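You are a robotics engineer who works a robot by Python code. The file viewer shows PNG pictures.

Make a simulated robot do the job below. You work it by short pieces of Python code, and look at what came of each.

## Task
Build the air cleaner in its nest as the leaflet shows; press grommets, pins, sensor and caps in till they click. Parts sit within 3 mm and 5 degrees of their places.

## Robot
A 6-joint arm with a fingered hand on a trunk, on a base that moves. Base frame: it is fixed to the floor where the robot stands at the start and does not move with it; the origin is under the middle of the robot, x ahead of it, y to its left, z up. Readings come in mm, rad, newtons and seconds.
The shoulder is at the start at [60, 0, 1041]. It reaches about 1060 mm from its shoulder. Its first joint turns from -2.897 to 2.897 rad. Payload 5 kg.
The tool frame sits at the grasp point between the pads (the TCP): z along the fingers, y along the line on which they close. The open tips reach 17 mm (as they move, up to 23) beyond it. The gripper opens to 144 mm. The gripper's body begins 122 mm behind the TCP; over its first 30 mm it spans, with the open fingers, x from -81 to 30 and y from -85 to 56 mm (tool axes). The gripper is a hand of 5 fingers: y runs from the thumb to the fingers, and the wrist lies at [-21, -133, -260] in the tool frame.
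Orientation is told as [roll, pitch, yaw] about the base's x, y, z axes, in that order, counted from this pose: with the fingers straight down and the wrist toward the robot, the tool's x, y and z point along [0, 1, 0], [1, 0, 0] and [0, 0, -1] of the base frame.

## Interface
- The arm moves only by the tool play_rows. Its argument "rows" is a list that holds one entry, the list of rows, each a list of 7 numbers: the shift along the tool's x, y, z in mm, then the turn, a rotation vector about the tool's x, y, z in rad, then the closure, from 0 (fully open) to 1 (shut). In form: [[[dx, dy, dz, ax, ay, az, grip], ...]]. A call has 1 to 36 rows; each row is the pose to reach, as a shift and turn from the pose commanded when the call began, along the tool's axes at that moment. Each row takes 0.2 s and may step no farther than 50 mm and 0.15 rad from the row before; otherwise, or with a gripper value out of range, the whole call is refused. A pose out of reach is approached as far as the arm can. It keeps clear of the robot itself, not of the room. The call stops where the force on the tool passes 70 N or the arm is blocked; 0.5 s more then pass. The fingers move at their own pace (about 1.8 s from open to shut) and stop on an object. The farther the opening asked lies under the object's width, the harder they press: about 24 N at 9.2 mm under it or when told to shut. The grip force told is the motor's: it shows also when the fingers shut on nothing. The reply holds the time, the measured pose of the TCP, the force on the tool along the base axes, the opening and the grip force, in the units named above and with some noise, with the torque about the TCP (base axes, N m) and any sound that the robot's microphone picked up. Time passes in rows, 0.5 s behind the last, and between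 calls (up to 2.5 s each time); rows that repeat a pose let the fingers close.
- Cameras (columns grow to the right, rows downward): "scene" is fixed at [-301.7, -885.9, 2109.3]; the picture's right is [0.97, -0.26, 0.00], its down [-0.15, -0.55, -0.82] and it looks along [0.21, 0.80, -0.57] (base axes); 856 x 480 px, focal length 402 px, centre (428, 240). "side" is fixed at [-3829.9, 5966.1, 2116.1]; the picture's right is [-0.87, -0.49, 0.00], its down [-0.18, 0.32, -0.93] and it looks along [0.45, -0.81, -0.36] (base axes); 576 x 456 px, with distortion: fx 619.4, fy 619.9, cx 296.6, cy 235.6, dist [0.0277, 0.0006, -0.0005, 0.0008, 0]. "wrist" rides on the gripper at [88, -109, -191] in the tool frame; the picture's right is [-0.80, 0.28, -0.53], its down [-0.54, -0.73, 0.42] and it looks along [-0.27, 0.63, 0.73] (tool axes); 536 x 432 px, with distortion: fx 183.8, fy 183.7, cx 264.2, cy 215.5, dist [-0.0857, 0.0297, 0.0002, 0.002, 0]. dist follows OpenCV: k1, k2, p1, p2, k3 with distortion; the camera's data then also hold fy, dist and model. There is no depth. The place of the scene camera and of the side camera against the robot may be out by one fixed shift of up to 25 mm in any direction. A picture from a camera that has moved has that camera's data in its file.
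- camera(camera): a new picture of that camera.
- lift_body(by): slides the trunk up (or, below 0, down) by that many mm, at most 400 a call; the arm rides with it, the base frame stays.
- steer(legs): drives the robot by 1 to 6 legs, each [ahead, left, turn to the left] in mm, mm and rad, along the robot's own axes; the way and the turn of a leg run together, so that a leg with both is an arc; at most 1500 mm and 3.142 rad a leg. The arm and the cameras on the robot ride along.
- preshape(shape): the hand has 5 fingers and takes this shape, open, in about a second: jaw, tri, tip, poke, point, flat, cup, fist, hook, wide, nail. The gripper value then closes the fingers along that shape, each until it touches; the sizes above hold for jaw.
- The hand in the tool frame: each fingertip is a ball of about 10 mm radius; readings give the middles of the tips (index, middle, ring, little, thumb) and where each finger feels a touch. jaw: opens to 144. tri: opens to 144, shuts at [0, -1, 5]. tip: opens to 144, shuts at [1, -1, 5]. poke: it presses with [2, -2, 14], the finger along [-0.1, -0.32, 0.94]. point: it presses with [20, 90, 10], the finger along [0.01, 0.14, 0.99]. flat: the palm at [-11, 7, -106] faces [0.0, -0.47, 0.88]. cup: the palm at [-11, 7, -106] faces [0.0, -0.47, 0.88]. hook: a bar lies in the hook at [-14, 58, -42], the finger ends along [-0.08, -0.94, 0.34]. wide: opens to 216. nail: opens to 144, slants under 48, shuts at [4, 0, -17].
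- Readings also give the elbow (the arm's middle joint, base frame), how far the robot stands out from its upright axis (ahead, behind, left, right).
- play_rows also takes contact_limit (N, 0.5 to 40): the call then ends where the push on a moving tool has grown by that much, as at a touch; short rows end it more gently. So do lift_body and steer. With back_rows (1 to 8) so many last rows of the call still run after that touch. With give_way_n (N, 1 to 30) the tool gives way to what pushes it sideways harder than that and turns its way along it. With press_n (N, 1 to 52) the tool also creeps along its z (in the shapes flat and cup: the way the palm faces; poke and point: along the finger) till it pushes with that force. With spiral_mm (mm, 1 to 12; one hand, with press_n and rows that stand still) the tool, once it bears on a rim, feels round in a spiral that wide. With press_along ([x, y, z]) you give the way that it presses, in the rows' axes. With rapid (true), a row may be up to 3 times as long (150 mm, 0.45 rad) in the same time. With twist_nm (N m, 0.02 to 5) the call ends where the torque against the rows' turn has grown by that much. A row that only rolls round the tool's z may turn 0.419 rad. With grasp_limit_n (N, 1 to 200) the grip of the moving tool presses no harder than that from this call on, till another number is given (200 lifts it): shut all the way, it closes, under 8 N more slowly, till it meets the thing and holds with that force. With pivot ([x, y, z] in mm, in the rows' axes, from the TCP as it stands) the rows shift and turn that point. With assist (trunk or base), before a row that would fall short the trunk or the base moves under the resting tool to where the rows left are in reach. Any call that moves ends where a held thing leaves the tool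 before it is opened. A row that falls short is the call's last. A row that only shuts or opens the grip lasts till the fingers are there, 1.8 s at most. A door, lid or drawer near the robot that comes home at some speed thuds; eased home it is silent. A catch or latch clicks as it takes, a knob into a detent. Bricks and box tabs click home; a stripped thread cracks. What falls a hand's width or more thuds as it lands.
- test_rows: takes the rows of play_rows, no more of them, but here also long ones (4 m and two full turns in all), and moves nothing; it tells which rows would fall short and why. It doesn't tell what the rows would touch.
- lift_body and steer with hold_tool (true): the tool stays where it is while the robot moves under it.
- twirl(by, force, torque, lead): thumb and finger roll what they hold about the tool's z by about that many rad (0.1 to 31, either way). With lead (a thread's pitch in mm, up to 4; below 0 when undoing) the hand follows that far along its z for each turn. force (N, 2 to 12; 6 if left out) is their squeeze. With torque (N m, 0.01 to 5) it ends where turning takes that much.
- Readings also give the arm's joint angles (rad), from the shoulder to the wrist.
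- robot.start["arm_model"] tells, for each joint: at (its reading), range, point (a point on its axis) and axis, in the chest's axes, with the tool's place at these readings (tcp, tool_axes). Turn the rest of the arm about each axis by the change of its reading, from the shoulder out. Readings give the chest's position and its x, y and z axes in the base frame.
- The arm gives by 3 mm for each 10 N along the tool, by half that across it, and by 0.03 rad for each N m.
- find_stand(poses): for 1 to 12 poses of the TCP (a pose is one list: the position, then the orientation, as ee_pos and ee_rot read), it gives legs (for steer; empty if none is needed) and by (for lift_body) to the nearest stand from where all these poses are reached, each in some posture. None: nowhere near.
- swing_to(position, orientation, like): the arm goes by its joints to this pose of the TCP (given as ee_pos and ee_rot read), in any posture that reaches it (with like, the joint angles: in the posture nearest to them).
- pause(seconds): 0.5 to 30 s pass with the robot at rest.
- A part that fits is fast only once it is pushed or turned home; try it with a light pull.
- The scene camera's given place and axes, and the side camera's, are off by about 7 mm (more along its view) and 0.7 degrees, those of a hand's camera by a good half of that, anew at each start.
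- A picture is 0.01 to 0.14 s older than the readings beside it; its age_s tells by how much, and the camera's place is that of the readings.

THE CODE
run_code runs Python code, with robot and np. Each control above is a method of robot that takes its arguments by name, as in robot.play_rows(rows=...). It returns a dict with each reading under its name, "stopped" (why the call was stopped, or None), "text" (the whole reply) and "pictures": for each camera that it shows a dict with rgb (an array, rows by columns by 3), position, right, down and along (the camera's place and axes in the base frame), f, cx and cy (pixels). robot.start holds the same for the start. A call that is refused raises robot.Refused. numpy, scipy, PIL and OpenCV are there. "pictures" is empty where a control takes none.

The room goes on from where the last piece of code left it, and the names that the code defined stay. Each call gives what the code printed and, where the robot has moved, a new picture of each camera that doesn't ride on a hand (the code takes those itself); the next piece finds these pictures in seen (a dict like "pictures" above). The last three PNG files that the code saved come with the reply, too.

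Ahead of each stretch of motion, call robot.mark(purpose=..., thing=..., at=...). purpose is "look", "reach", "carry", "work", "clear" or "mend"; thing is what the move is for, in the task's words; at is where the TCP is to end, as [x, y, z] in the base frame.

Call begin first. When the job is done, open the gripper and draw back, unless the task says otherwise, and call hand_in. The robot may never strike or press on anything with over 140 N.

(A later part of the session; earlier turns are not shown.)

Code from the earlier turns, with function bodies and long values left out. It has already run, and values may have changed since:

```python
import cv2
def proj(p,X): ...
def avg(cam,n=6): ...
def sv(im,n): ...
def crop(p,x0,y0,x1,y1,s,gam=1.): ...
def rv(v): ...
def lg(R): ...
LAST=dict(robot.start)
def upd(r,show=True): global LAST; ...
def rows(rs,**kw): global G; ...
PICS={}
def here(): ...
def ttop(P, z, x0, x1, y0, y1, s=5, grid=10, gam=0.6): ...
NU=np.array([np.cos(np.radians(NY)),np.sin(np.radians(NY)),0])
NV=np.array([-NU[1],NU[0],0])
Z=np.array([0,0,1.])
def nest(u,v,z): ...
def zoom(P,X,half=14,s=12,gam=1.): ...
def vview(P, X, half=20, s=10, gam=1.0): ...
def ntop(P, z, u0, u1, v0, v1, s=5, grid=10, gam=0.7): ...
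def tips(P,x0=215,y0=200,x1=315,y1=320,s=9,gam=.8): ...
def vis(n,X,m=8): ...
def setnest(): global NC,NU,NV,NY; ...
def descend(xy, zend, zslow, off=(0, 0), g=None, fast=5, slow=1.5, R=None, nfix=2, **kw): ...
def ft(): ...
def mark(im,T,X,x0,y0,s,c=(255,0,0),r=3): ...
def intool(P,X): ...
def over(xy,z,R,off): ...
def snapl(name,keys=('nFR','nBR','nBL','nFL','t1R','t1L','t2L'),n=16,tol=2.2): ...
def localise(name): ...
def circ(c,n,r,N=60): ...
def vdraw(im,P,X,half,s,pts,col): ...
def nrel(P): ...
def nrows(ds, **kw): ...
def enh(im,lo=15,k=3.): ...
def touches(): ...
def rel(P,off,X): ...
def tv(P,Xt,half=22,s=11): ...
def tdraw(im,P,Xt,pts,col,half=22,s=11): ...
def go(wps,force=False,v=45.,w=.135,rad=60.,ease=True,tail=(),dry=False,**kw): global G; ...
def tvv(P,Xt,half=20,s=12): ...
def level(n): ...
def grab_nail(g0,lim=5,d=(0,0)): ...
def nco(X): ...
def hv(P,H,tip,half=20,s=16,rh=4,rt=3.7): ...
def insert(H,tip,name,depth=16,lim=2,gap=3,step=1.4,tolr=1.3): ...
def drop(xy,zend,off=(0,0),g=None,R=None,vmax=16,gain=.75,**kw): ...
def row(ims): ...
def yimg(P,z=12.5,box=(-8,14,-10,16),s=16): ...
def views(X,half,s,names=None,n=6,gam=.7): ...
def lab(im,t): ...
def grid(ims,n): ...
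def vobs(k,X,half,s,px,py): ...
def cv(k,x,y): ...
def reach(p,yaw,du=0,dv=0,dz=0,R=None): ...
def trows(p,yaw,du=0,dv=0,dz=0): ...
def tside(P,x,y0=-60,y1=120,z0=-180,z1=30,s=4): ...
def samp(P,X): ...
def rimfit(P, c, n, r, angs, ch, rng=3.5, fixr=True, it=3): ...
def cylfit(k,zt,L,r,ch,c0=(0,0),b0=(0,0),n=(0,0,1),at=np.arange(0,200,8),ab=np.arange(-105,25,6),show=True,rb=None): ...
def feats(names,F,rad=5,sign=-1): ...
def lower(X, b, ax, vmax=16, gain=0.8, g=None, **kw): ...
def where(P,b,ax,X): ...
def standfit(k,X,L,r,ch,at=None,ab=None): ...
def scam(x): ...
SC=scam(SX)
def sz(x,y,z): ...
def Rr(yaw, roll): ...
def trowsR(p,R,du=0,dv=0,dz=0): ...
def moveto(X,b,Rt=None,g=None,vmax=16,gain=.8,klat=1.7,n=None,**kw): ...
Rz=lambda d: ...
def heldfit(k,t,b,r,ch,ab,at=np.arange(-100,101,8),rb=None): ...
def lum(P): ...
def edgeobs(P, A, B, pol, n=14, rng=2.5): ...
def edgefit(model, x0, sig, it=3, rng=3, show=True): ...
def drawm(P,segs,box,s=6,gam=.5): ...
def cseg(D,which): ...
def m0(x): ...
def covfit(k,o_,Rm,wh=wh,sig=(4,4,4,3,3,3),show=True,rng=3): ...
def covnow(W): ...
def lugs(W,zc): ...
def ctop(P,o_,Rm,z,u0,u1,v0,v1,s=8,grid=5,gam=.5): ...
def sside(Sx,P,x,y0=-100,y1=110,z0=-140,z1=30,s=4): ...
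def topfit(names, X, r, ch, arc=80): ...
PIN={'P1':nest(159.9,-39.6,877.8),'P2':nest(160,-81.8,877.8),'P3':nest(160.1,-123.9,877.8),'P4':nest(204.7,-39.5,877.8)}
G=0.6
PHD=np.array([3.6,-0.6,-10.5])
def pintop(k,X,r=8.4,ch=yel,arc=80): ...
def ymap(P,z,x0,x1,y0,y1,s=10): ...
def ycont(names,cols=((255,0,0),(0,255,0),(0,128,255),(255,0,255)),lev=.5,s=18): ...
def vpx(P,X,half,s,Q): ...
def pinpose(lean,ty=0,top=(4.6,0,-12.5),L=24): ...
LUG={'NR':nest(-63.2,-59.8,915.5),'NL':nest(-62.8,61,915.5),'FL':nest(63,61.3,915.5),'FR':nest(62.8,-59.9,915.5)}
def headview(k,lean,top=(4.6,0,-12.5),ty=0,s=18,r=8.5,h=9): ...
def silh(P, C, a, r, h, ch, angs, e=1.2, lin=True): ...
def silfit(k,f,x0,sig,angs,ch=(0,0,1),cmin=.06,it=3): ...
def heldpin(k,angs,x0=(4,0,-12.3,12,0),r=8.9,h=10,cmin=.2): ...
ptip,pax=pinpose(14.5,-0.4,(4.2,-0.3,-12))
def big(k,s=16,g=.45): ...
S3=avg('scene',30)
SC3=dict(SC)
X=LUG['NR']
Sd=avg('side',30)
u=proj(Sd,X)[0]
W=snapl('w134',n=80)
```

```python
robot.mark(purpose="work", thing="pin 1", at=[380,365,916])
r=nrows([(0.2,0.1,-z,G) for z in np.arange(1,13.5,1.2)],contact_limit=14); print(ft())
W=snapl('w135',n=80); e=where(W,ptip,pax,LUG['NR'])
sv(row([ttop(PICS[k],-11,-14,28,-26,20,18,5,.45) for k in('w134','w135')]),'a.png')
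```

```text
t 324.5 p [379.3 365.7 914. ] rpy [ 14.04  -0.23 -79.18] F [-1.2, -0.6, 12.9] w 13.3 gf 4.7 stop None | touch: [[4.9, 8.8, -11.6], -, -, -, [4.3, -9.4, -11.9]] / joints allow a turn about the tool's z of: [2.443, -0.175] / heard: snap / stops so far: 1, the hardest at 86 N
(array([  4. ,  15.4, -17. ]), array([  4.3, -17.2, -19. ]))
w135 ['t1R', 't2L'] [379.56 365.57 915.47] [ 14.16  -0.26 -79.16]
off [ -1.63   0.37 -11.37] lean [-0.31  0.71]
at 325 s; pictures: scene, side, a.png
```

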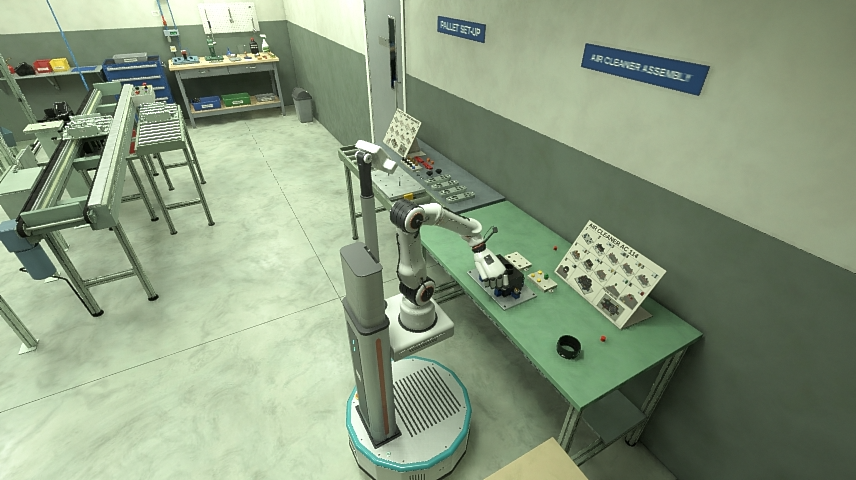

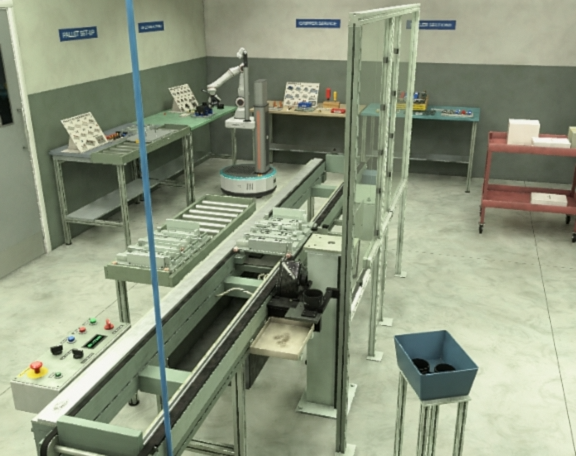

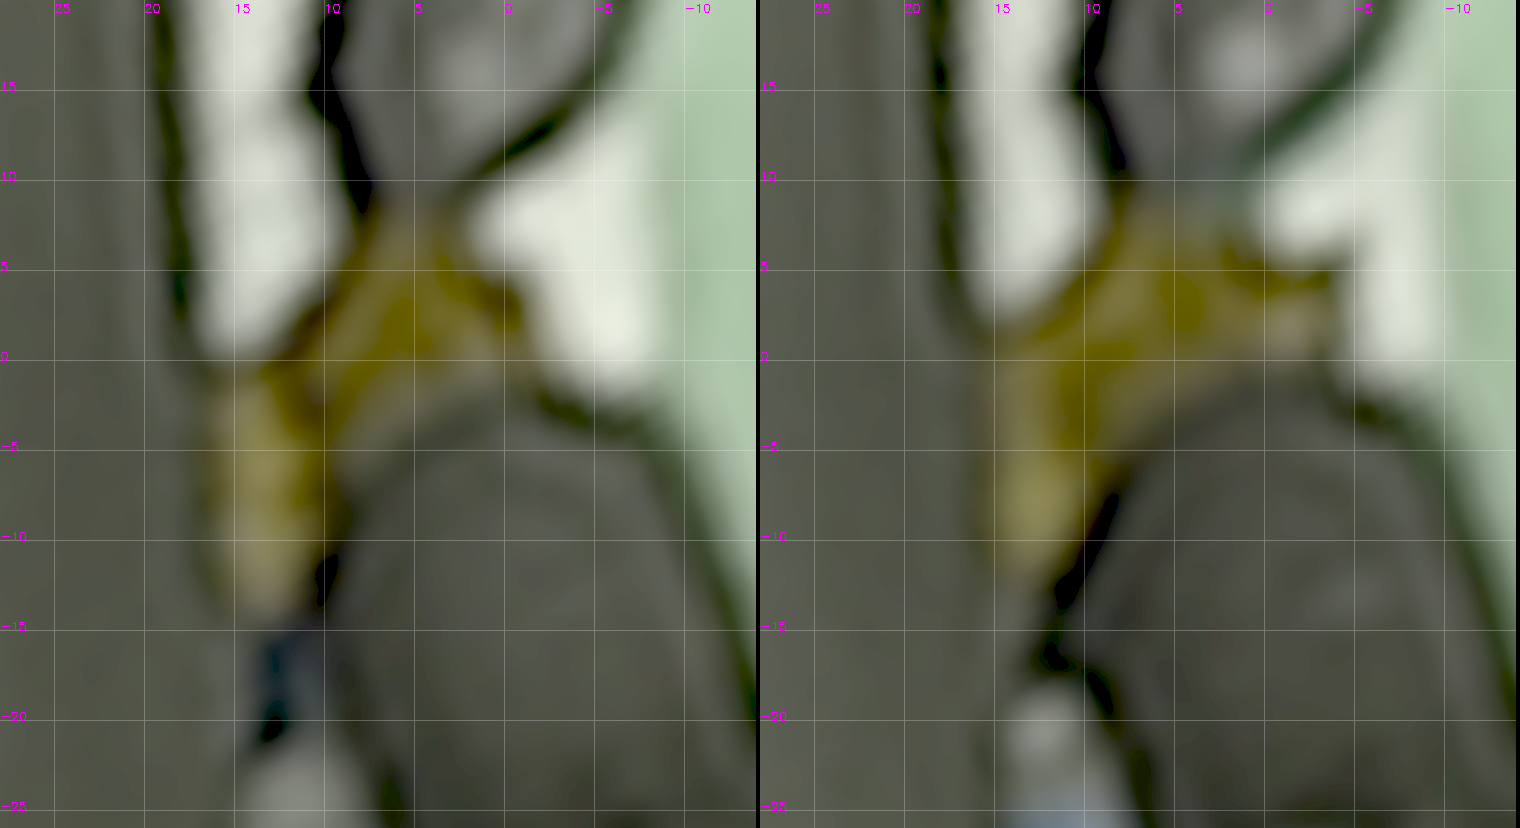

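```python
robot.mark(purpose="clear", thing="pin 1", at=[372,364,975])
r=nrows([(0,0,3,.9),(0,0,4,.85),(0,0,8,.84),(-2,0,22,.84),(-5,0,42,.84),(-7,0,60,.84)])
W=snapl('w136',n=40)
sv(row([ntop(W,926.5,-85,-40,v-22,v+22,12,5,.5) for v in(60,-60)]+[vview(W,nest(-62,-60,920),22,12,.5)]),'b.png')
robot.mark(purpose="reach", thing="pin 2", at=[603,395,867])
PIN['P2']=nest(160.1,-81.7,878)
R=Rr(-52,12)
pe=PIN['P2']+[0,0,28]-R@PHD
go([(nest(-55,-110,1030),Rr(-77,13),.84),(nest(110,-112,1020),Rr(-58,12),.84),(pe+[0,0,50],R,.84),(pe,R,.84)],v=40,rad=45)
W=snapl('w137',n=40); print(LAST['fingertips'])
for k in ('P1','P2','P4'): pintop('w137',PIN[k])
sv(ntop(W,877.8,135,235,-150,-20,8,5),'a.png')
```

```text
t 326.2 p [372.4 363.1 968.6] rpy [ 13.92  -0.06 -79.13] F [-0.2, 0.2, 0.1] w 23.0 gf 0.1 stop None | joints allow a turn about the tool's z of: [2.443, -0.349] / stops so far: 1, the hardest at 86 N
w136 ['nFR', 'nBL', 't1R', 't2L'] [373.11 363.08 969.13] [ 13.97  -0.06 -79.19]
rows 11 maxerr 0.0000 minsv 0.28 minmarg 0.21 maxdq 0.14 qend [ 0.    0.25  0.    1.96 -1.09  0.78  1.66]
t 328.9 p [605.1 394.  895.7] rpy [ 12.09  -0.11 -52.2 ] F [0.0, 1.0, 0.6] w 23.5 gf 0.1 stop None | joints allow a turn about the tool's z of: [2.967, -0.698] / stops so far: 1, the hardest at 86 N
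w137 ['t1R', 't2L'] [604.03 393.75 895.48] [ 12.09  -0.15 -52.21]
[[3.7, 21.2, -15.8], [-12.7, -4.2, -67.4], [-35.2, -10.8, -79.3], [-51.7, -11.6, -87.8], [4.2, -22.2, -18.4]]
w137 [159.88 -40.29 877.8 ] (8.4, 0.12) tool [ 13.49 -38.56  20.87]
w137 [159.63 -83.18 878.  ] (8.4, 0.91) tool [-4.33  0.26 16.95]
w137 [205.17 -39.87 877.8 ] (8.4, 0.19) tool [ 53.84 -19.9   29.56]
at 329 s; pictures: scene, side, b.png, a.png
```

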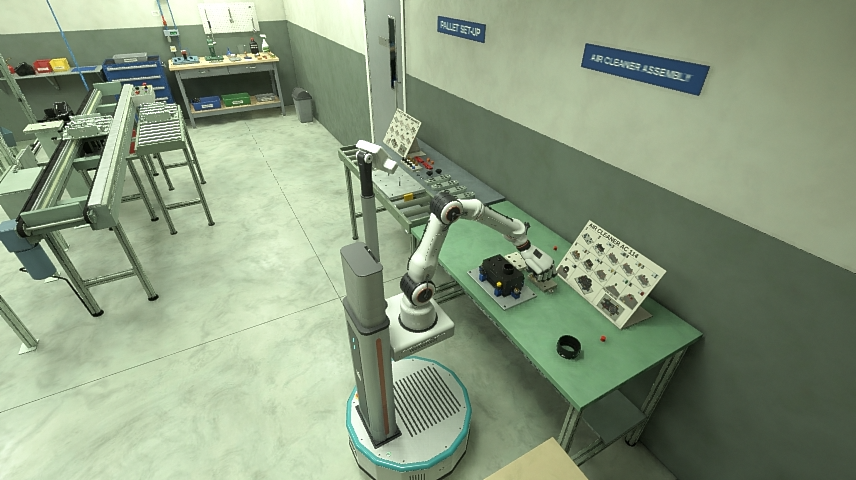

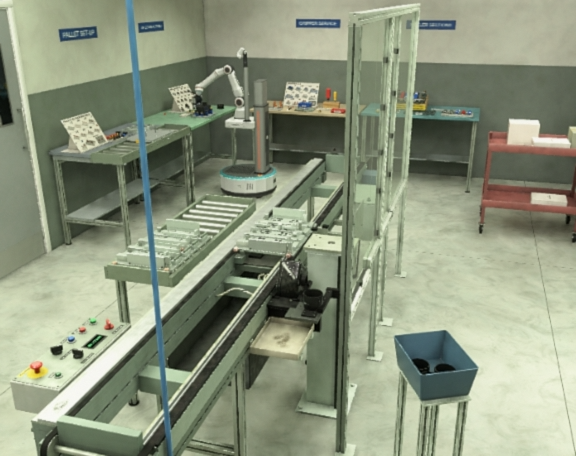

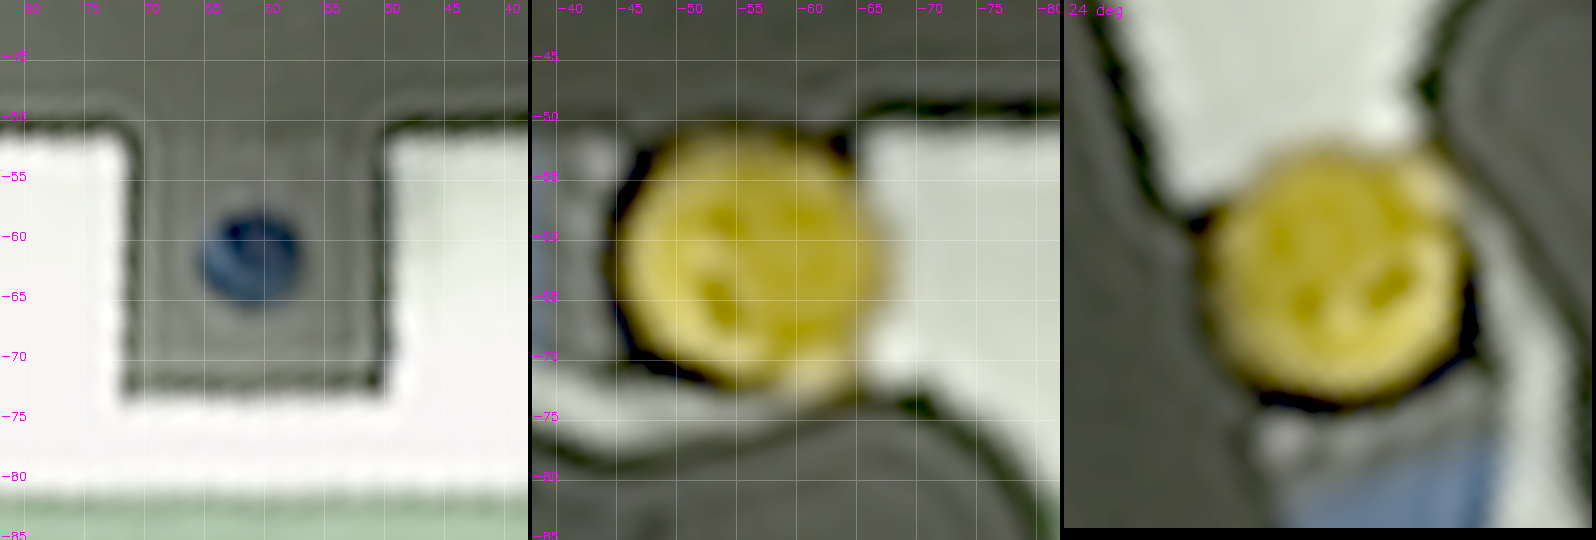

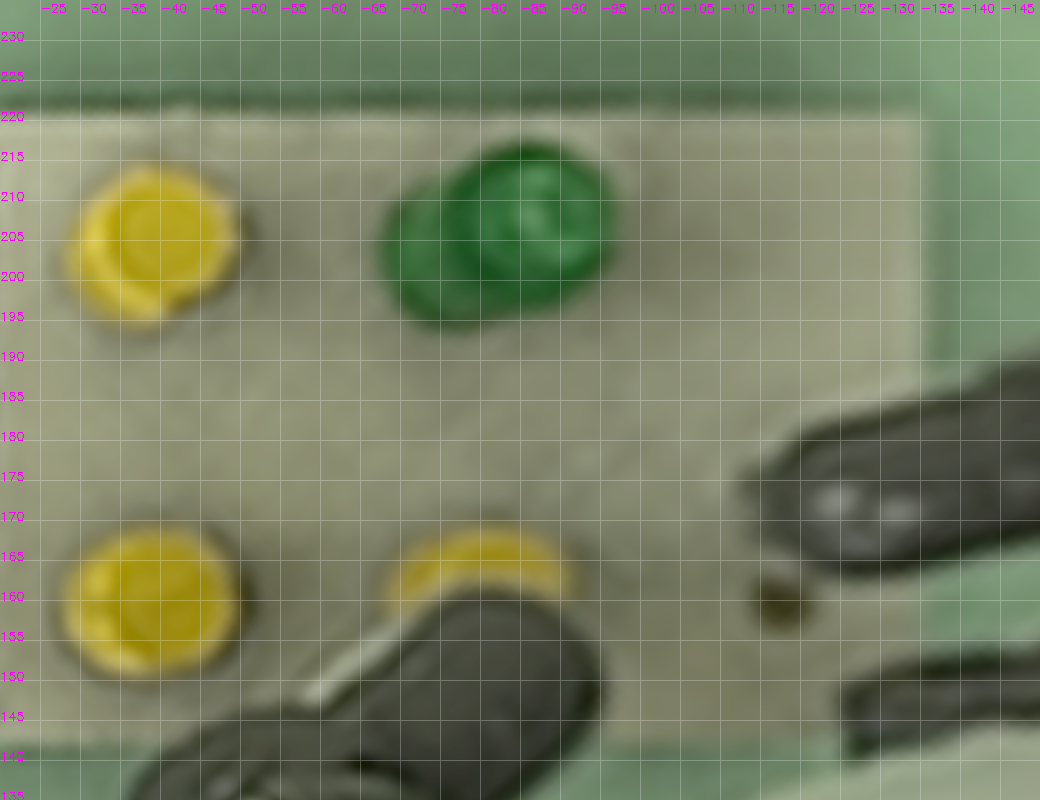

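```python
PHD=np.array([3.6,-0.6,-11])
moveto(PIN['P2']-.3*NV,PHD,vmax=10,g=.85)
W=snapl('w138',n=40); c=intool(W,PIN['P2']); print(c,LAST['fingertips'])
for k in ('P1','P2','P4'): pintop('w138',PIN[k])
sv(ttop(W,-11,-30,40,-35,35,10,5),'a.png')
```

```text
corr [-0.6  -0.52] turn [0. 0. 0.] rows 5
t 331.0 p [604.4 394.  866.2] rpy [ 11.97   0.   -52.25] F [-0.5, -0.6, 0.3] w 20.7 gf 0.0 stop None | joints allow a turn about the tool's z of: [2.967, -0.698] / stops so far: 1, the hardest at 86 N
w138 ['t2L'] [603.84 393.75 866.48] [ 11.98  -0.02 -52.22]
[  2.89  -0.72 -11.17] [[3.8, 21.4, -15.6], [-12.3, -6.4, -66.9], [-36.0, -10.5, -78.0], [-51.6, -11.9, -87.3], [2.6, -23.0, -18.5]]
w138 [159.8  -40.44 877.8 ] (8.4, 0.1) tool [ 19.54 -38.29  -7.45]
w138 [159.87 -83.01 878.  ] (8.4, 0.16) tool [  2.15   0.37 -11.33]
w138 [205.11 -40.   877.8 ] (8.4, 0.17) tool [ 59.94 -19.65   1.13]
at 331 s; pictures: scene, side, a.png
```

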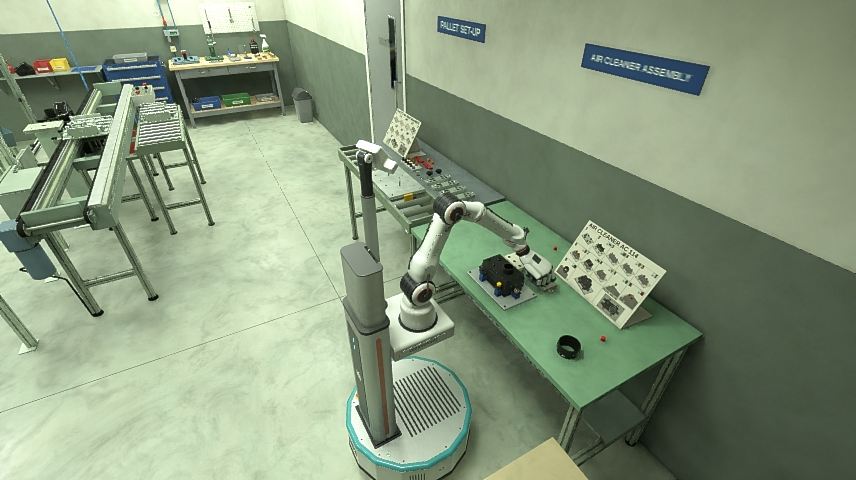

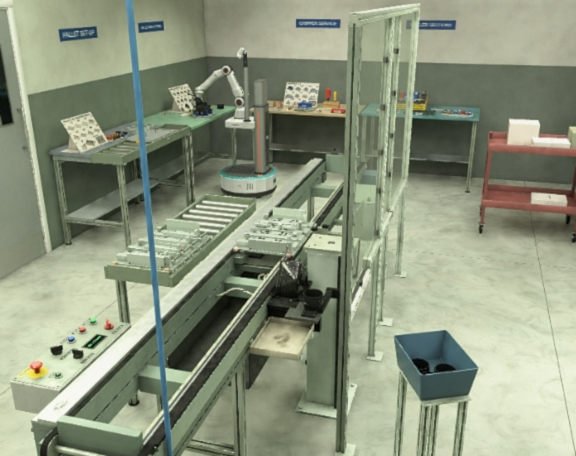

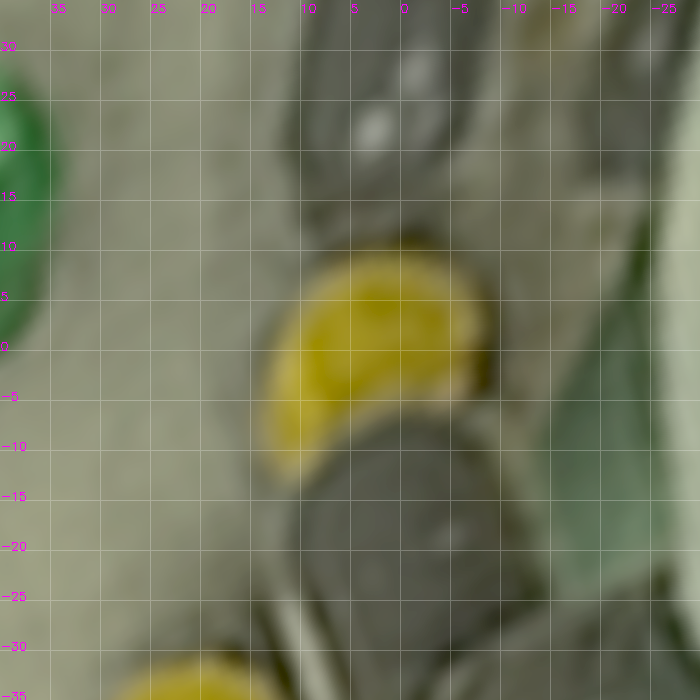

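```python
r=rows([[-.6,.2,0,0,0,0,.87],[-.6,.2,0,0,0,0,1.]],grasp_limit_n=5); print(ft()); tc=touches(); assert tc[0] and tc[4]
robot.mark(purpose="carry", thing="pin 2", at=[355,484,925])
r=nrows([(0,0,z,1) for z in (3,8,14,21,31,42)]); print(ft())
W=snapl('w139',n=60)
S3=avg('scene',20); SC3=dict(SC); SC3['rgb']=S3['rgb']
ptip,pax=pinpose(13,0,(4.0,-0.3,-12))
Re=Rr(-79,13)
pe=LUG['NL']+[0,0,52]-5*NU-Re@ptip
go([(nest(150,-72,985),Rr(-54,12),1),(nest(70,-10,1025),Rr(-66,13),1),(pe+[0,0,36]+8*NU,Re,1),(pe,Re,1)],v=38,w=.11,rad=45)
W=snapl('w140',n=60); print(ft()); where(W,ptip,pax,LUG['NL'])
sv(row([ttop(PICS[k],-11,-14,28,-26,20,12,5,.5) for k in('w127','w139','w140')]),'a.png')
sv(row([ntop(W,915.5,-85,-40,v-22,v+22,12,5,.5) for v in(60,-60)]),'b.png'); sv(W['rgb'],'c.png')
```

```text
t 332.3 p [602.4 392.8 867.4] rpy [ 11.97   0.06 -52.14] F [-0.4, -0.9, 1.8] w 10.8 gf 5.0 stop None | touch: [[3.5, 8.0, -12.3], -, -, -, [3.2, -10.4, -11.2]] / joints allow a turn about the tool's z of: [2.967, -0.698] / stops so far: 1, the hardest at 86 N
(array([  3.6,  14.9, -16.1]), array([  3.5, -17.8, -17.6]))
t 333.9 p [602.4 394.2 908.8] rpy [ 11.97   0.   -52.14] F [0.0, 0.9, -1.1] w 10.4 gf 5.2 stop None | touch: [[3.2, 7.4, -11.2], -, -, -, [2.7, -10.8, -8.7]] / joints allow a turn about the tool's z of: [2.967, -0.698] / stops so far: 1, the hardest at 86 N
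(array([  5.5,  14.4, -16.3]), array([  3.9, -18.8, -18.5]))
w139 ['t1R', 't2L'] [601.86 394.03 908.62] [ 12.03  -0.06 -52.16]
rows 11 maxerr 0.0000 minsv 0.30 minmarg 0.35 maxdq 0.13 qend [-0.57 -0.17  0.    2.21 -1.16  1.68  1.97]
t 337.1 p [349.3 480.9 977.7] rpy [ 13.06   0.17 -78.5 ] F [0.0, 0.0, 0.5] w 10.4 gf 5.3 stop None | touch: [[2.5, 6.9, -11.8], -, -, -, [2.7, -9.8, -8.4]] / joints allow a turn about the tool's z of: [1.92, -0.873] / stops so far: 1, the hardest at 86 N
w140 ['nFR', 'nBL', 'nFL', 't1R', 't1L', 't2L'] [349.07 481.36 978.71] [ 13.06   0.15 -78.52]
(array([  5.5,  14.4, -16.3]), array([  3.9, -18.8, -18.5]))
off [-5.33 -1.17 51.81] lean [0.06 0.15]
at 337 s; pictures: scene, side, a.png, b.png, c.png
```

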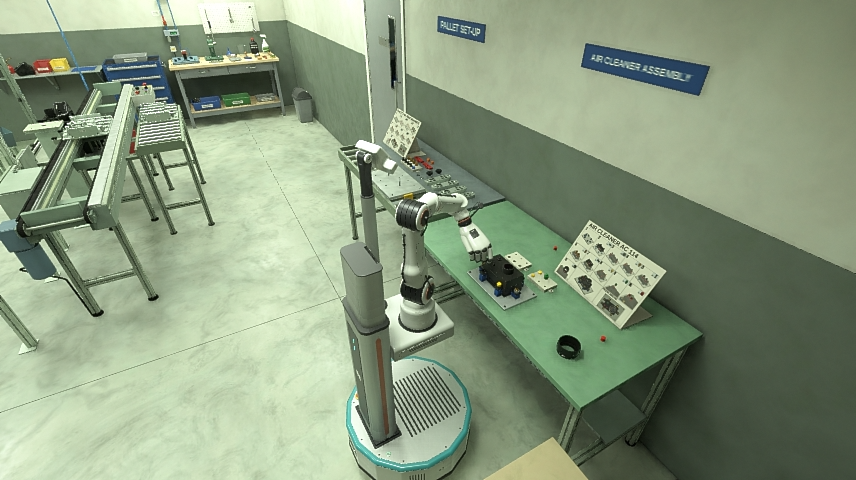

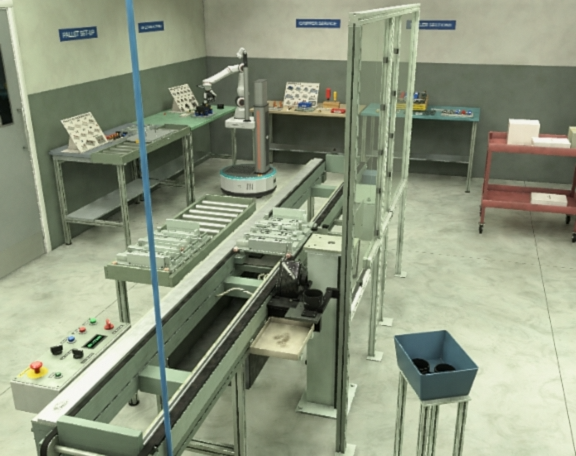

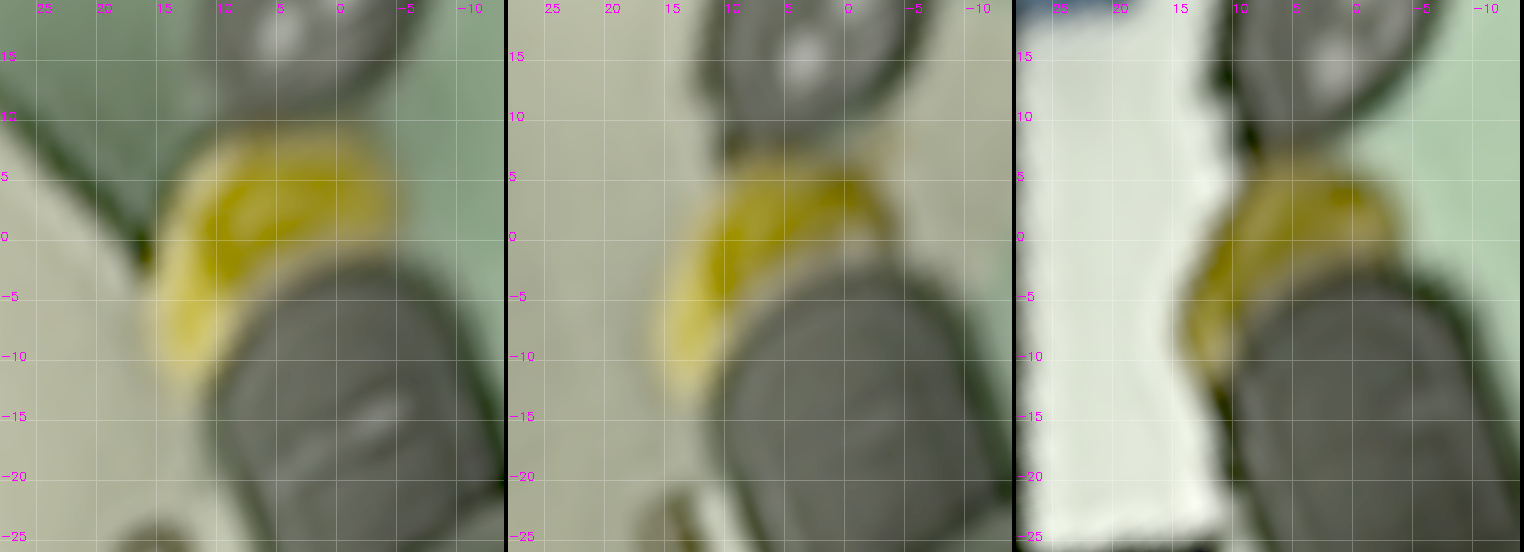

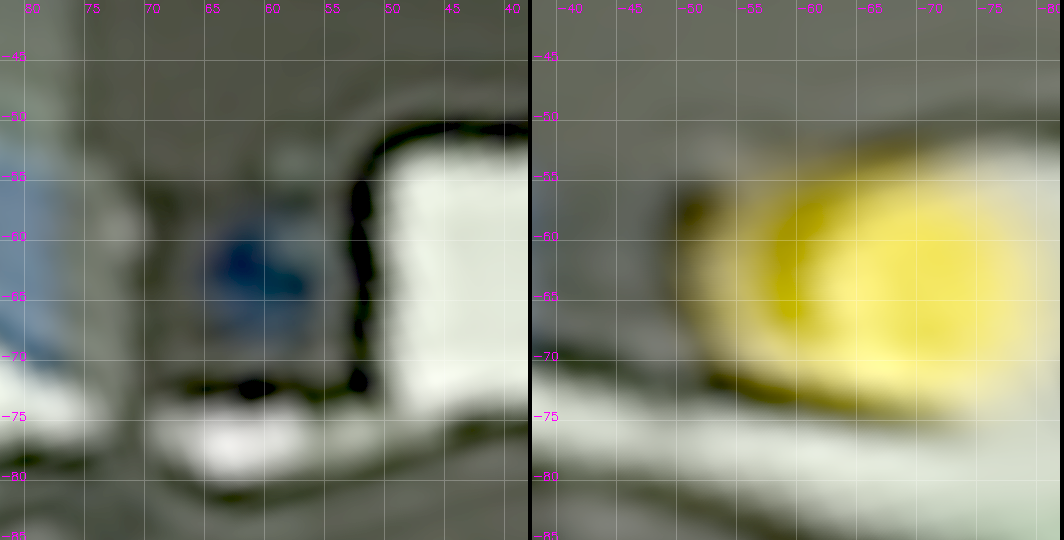

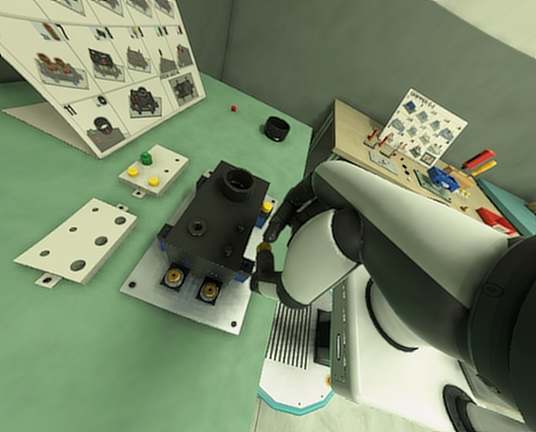

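```python
def shaftview(Sx,P,tips_,half=30,s=12):
    X=P['tcp']+P['R']@np.array([2,0,4]); im=vview(Sx,X,half,s,.6)
    for t_,col in zip(tips_,((255,0,0),(0,0,255),(255,0,255))):
        q=vpx(Sx,X,half,s,P['tcp']+P['R']@np.array(t_))[0]; cv2.circle(im,(int(q[0]),int(q[1])),4,col,-1)
    return im
S4=avg('scene',30); SC4=dict(SC); SC4['rgb']=S4['rgb']
c_=[(-1.4,-1.5,12.5),(-1.4,2.5,12.5),(2.6,-1.5,13)]
sv(row([shaftview(SC3,PICS['w139'],c_),shaftview(SC4,PICS['w140'],c_)]),'a.png')
u=proj(SC4,W['tcp']+W['R']@np.array([2,0,4]))[0]; x0,y0=int(u[0])-7,int(u[1])-6
sv(cv2.resize((255*(S4['rgb'][y0:y0+16,x0:x0+16]/255)**.6).astype(np.uint8),None,fx=45,fy=45,interpolation=cv2.INTER_NEAREST),'b.png'); print(x0,y0,proj(SC4,[W['tcp']+W['R']@np.array(c) for c in c_]))
```

```text
476 254 [[482.9  262.15]
 [483.38 262.62]
 [483.63 261.84]]
at 337 s; pictures: a.png, b.png
```

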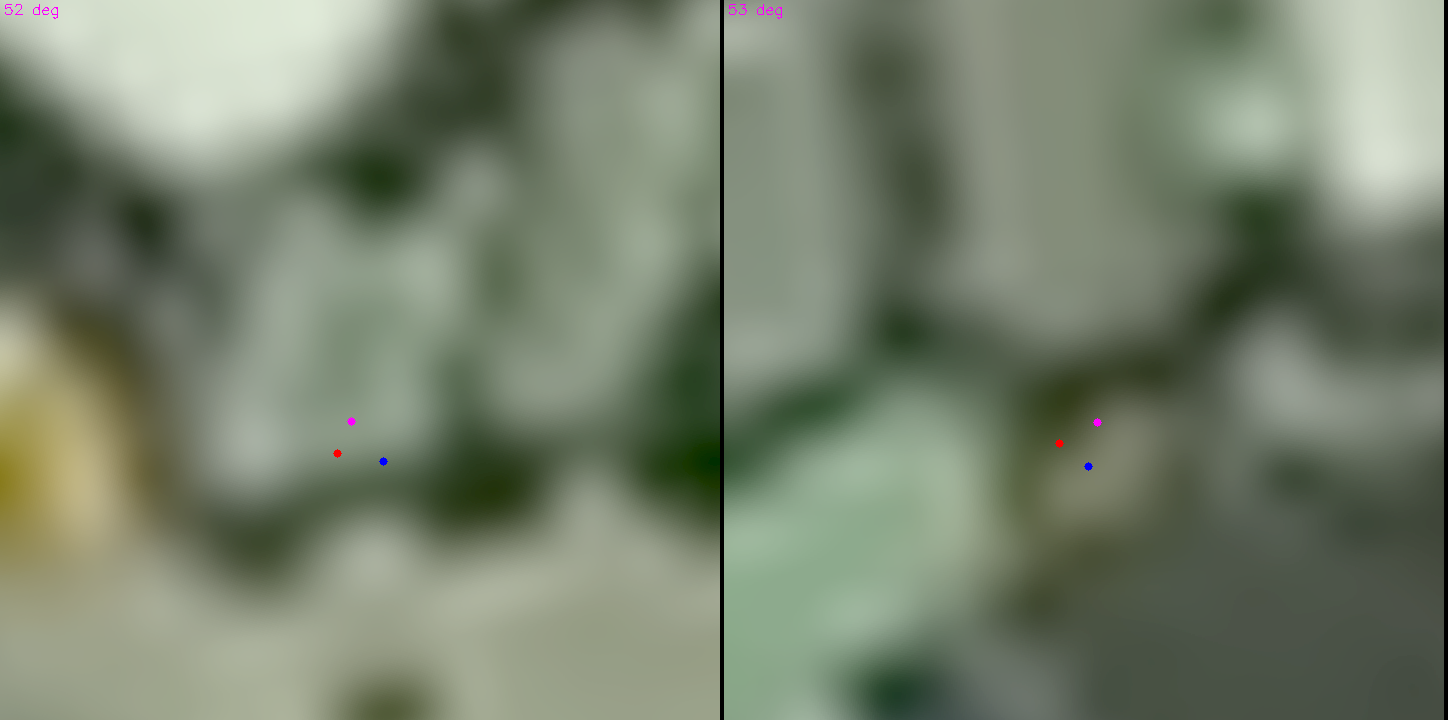

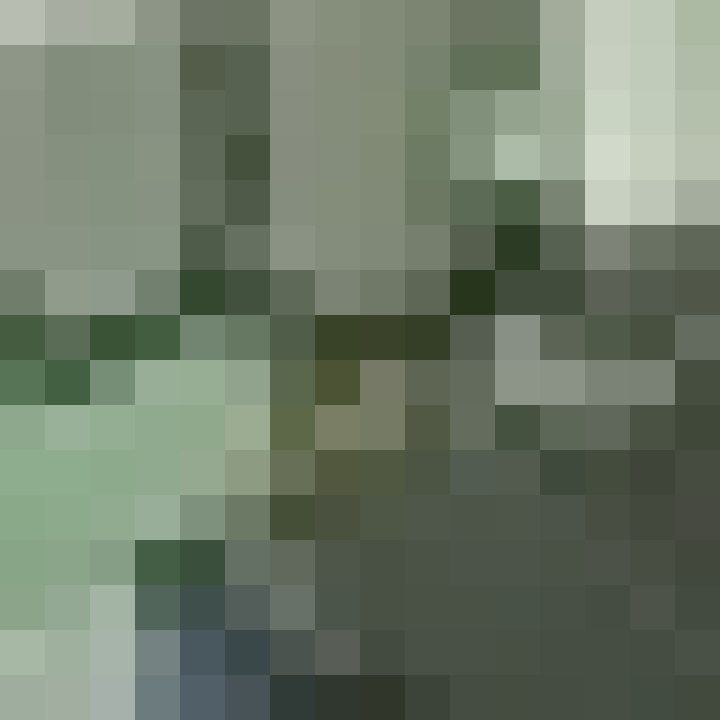

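```python
LUG['NL']=nest(-62.4,60.7,916)
ptip,pax=pinpose(13,3.6,(3.8,-1.5,-10.5)); print(ptip)
R=here()[1]; Re=level(R@pax)@R
moveto(LUG['NL']+[0,0,4]-.5*NU,ptip,Re,vmax=13,klat=1.4)
W=snapl('w141',n=60); e=where(W,ptip,pax,LUG['NL']); print(ft())
sv(row([ntop(W,916,-85,-40,v-22,v+22,12,5,.5) for v in(60,-60)]),'b.png'); sv(row([ttop(PICS[k],-11,-14,28,-26,20,12,5,.5) for k in('w140','w141')]),'a.png')
```

```text
[-1.54  2.06 12.63]
corr [3.36 3.44] turn [ 8.16 -0.06  1.89] rows 6
t 338.8 p [353.2 481.3 932.1] rpy [ 13.12   8.08 -78.84] F [0.9, -0.4, -0.4] w 10.4 gf 5.2 stop None | touch: [[3.1, 6.9, -10.0], -, -, -, [2.9, -9.8, -9.1]] / joints allow a turn about the tool's z of: [2.269, -0.524] / stops so far: 1, the hardest at 86 N
w141 ['nFR', 'nBL', 'nFL', 't1R', 't1L', 't2L'] [353.31 481.51 932.14] [ 13.17   8.1  -78.84]
off [-0.82 -1.97  3.33] lean [ 0.16 -0.44]
(array([  5.5,  14.4, -16.3]), array([  3.9, -18.8, -18.5]))
at 339 s; pictures: scene, side, b.png, a.png
```

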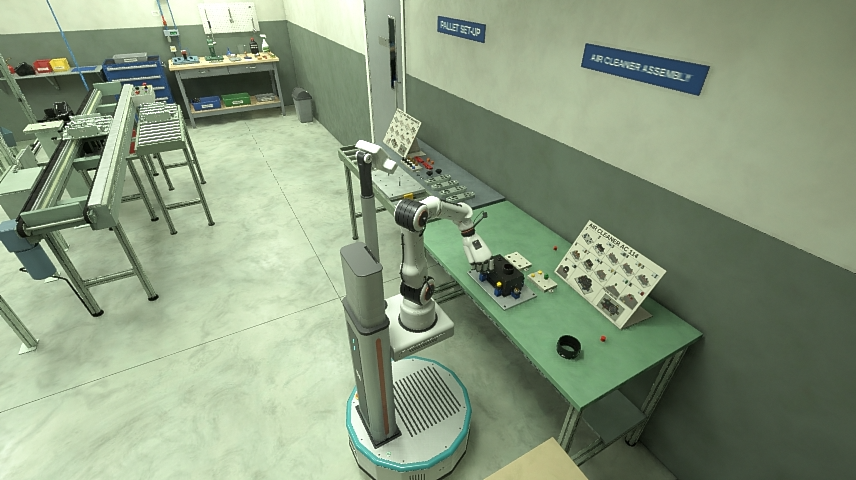

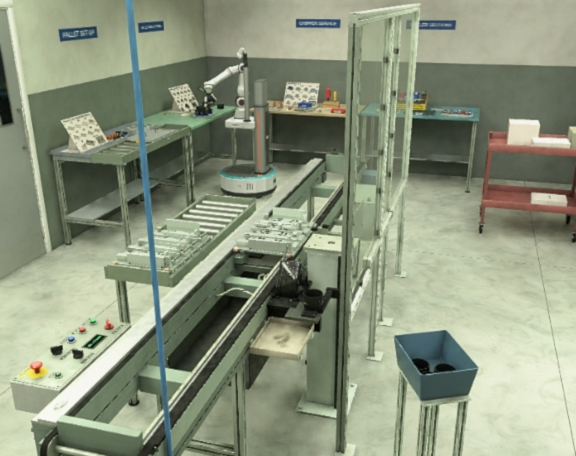

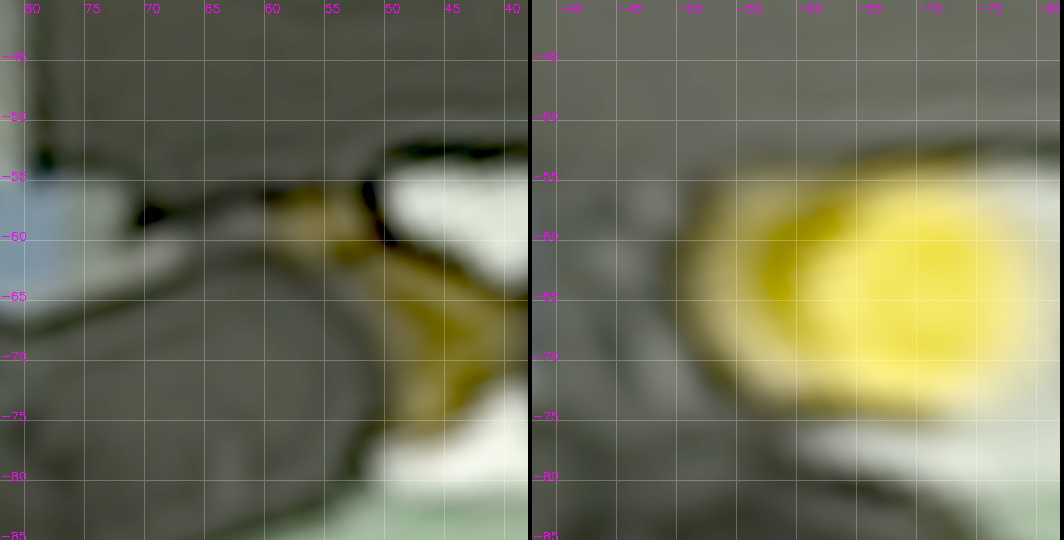

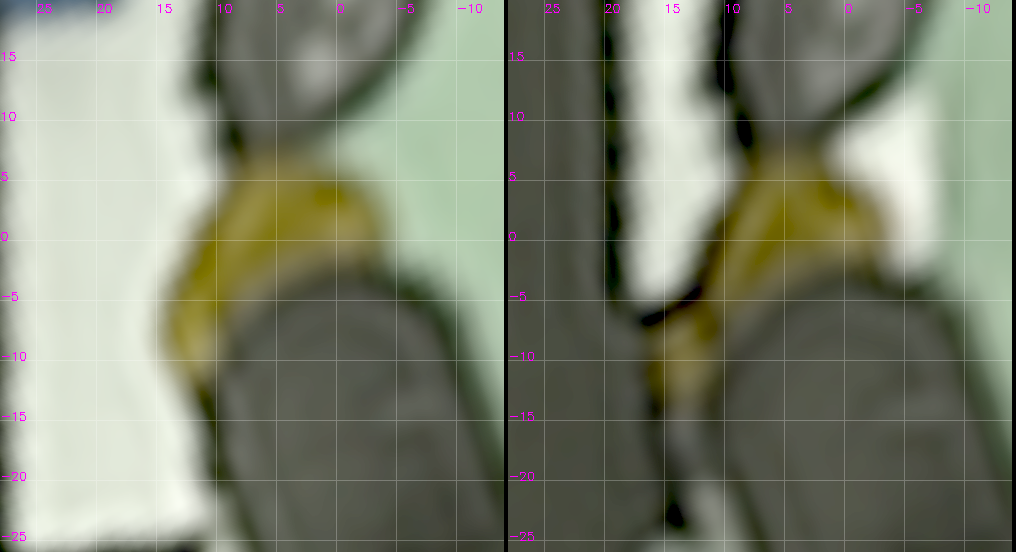

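```python
r=nrows([(0.5*min(1,(i+1)/2),1.1*min(1,(i+1)/2),-z,G) for i,z in enumerate([.3,.9]+list(np.arange(2,16,1.3)))],contact_limit=3); print(ft())
W=snapl('w142',n=60); e=where(W,ptip,pax,LUG['NL'])
sv(row([ttop(PICS[k],-11,-14,28,-26,20,12,5,.5) for k in('w141','w142')]),'a.png')
```

```text
t 340.8 p [355.2 482.3 927.4] rpy [ 13.12   8.08 -78.84] F [-0.1, 0.1, -0.5] w 10.6 gf 5.0 stop stopped in row 8: the force on the tool changed by as much as was asked; the commanded pose now lies on the row's line, as far along as the tool got | touch: [[3.0, 7.0, -9.3], -, -, -, [2.9, -9.9, -9.7]] / joints allow a turn about the tool's z of: [2.269, -0.524] / stops so far: 1, the hardest at 86 N / stopped in row 8: the force on the tool changed by as much as was asked; the commanded pose now lies on the row's line, as far along as the tool got
(array([  5.5,  14.4, -16.3]), array([  3.9, -18.8, -18.5]))
w142 ['nFR', 'nBL', 'nFL', 't1R', 't1L', 't2L'] [354.04 482.54 927.94] [ 13.09   8.13 -78.85]
off [ 0.1  -1.13 -0.87] lean [ 0.08 -0.4 ]
at 341 s; pictures: scene, side, a.png
```

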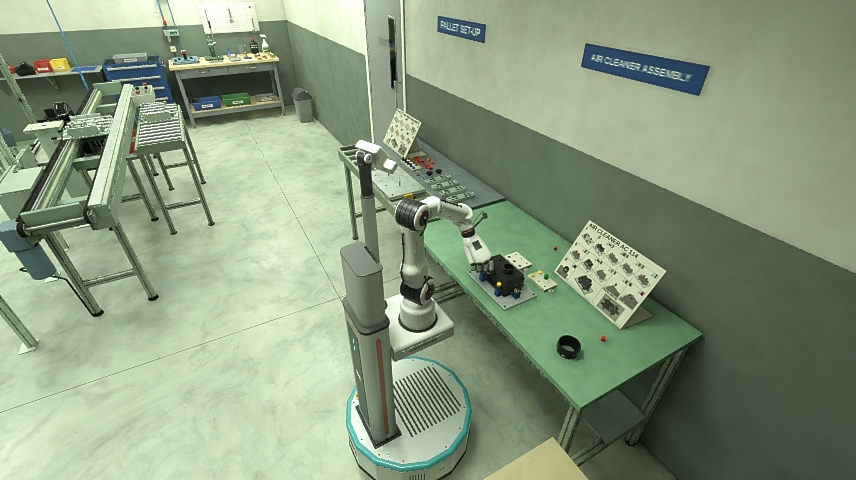

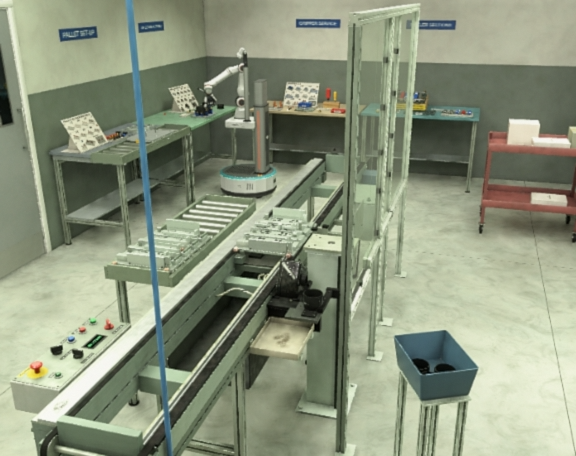

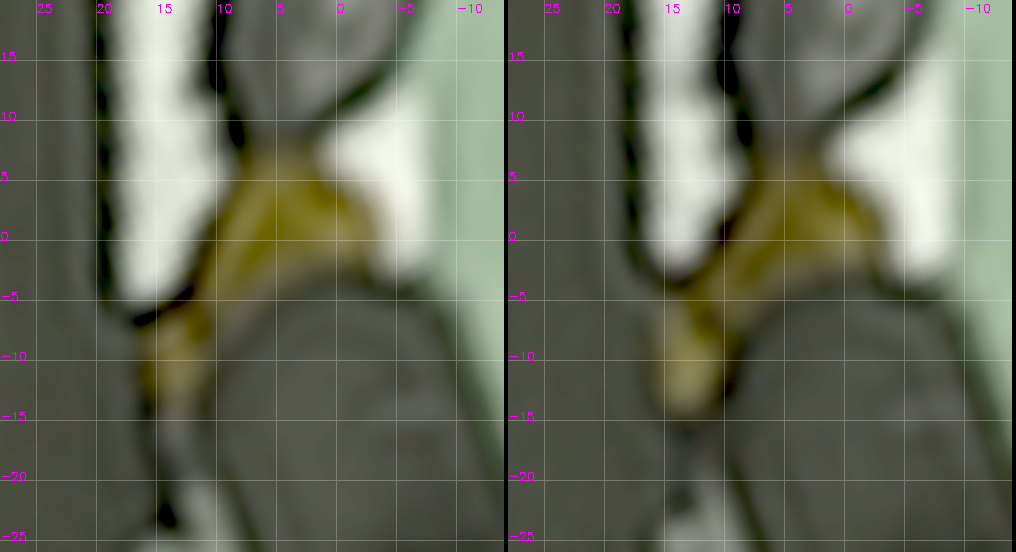

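```python
S4=avg('scene',30); SC4=dict(SC); SC4['rgb']=S4['rgb']
c_=[(-1.4,-1.5,13.5),(-1.4,2.5,12.5),intool(W,LUG['NL'])]
sv(row([shaftview(SC4,W,c_)]),'a.png')
W=snapl('w143',n=150)
sv(row([ttop(PICS[k],-11,-8,24,-24,14,14,2,.45) for k in('w133','w141','w143')]),'b.png')
print([upd(robot.camera(camera='side'),False) is None for i in range(0)])
r0=robot.camera(camera='wrist'); print(r0['text'])
```

```text
w143 ['nFR', 'nBL', 'nFL', 't1R', 't1L', 't2L'] [354.04 482.54 927.94] [ 13.09   8.13 -78.85]
[]
taken
at 341 s; pictures: a.png, b.png
```

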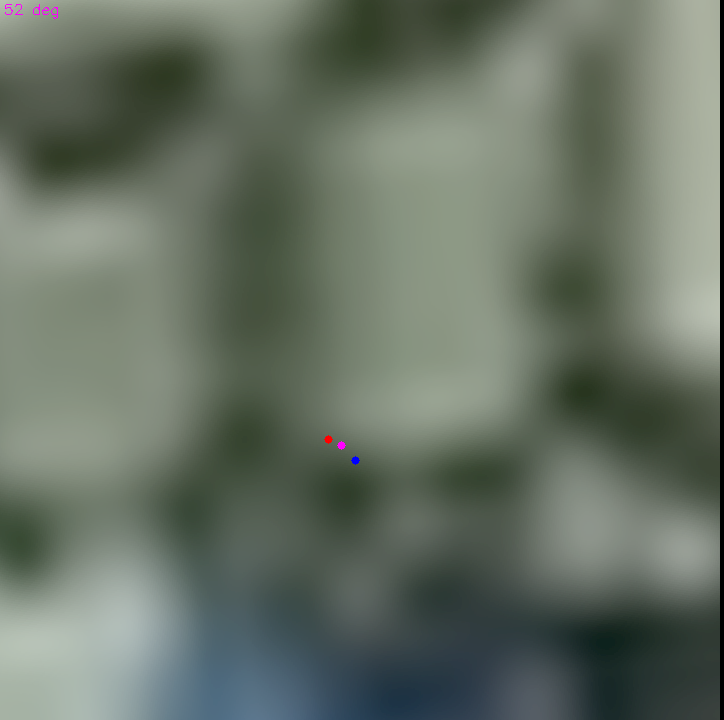

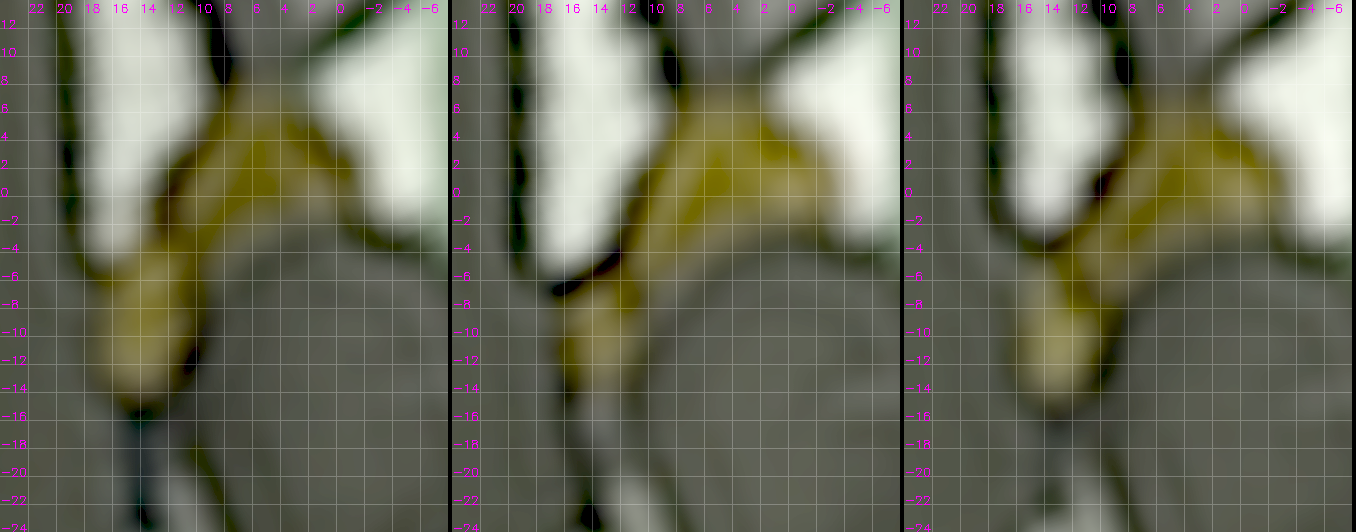

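```python
ptip,pax=pinpose(13.5,0.4,(3.4,-1.5,-9.4)); e=where(W,ptip,pax,LUG['NL'])
p,R=here(); dr=lg(R.T@(level(R@pax)@R)); B0=p+R@ptip; d=-(e[0]*NU+e[1]*NV)*.75
rs=[]
for i,z in enumerate([-.6,-.9,-.6,0]+list(np.arange(1,12,1.2))):
    a=min(1,(i+1)/4); Rk=R@rv(dr*a); pk=B0+d*a-Z*z-Rk@ptip; rs.append([*(R.T@(pk-p)),*(dr*a),G])
r=rows(rs,contact_limit=4); print(ft())
W=snapl('w144',n=60); e=where(W,ptip,pax,LUG['NL']); print('top z',(W['tcp']+W['R']@np.array([3.4,-1.5,-9.4]))[2])
sv(row([ttop(PICS[k],-11,-8,24,-24,14,14,2,.45) for k in('w143','w144')]),'b.png')
```

```text
off [-0.14  2.21 -1.84] lean [-0.18  7.17]
t 343.1 p [353.3 482.9 924.9] rpy [ 13.41   1.2  -78.84] F [-0.4, 0.7, -1.1] w 10.5 gf 4.5 stop stopped in row 9: the force on the tool changed by as much as was asked; the commanded pose now lies on the row's line, as far along as the tool got | touch: [[2.9, 7.4, -9.4], -, -, -, [1.6, -10.3, -7.3]] / joints allow a turn about the tool's z of: [1.92, -0.698] / stops so far: 1, the hardest at 86 N / stopped in row 9: the force on the tool changed by as much as was asked; the commanded pose now lies on the row's line, as far along as the tool got
(array([  5.5,  14.4, -16.3]), array([  3.9, -18.8, -18.5]))
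w144 ['nBL', 'nFL', 't1R', 't1L', 't2L'] [353.49 483.26 926.47] [ 13.48   1.24 -78.82]
off [-0.48  1.36 -3.57] lean [-0.01  0.28]
top z 936.4297697179749
at 343 s; pictures: scene, side, b.png
```

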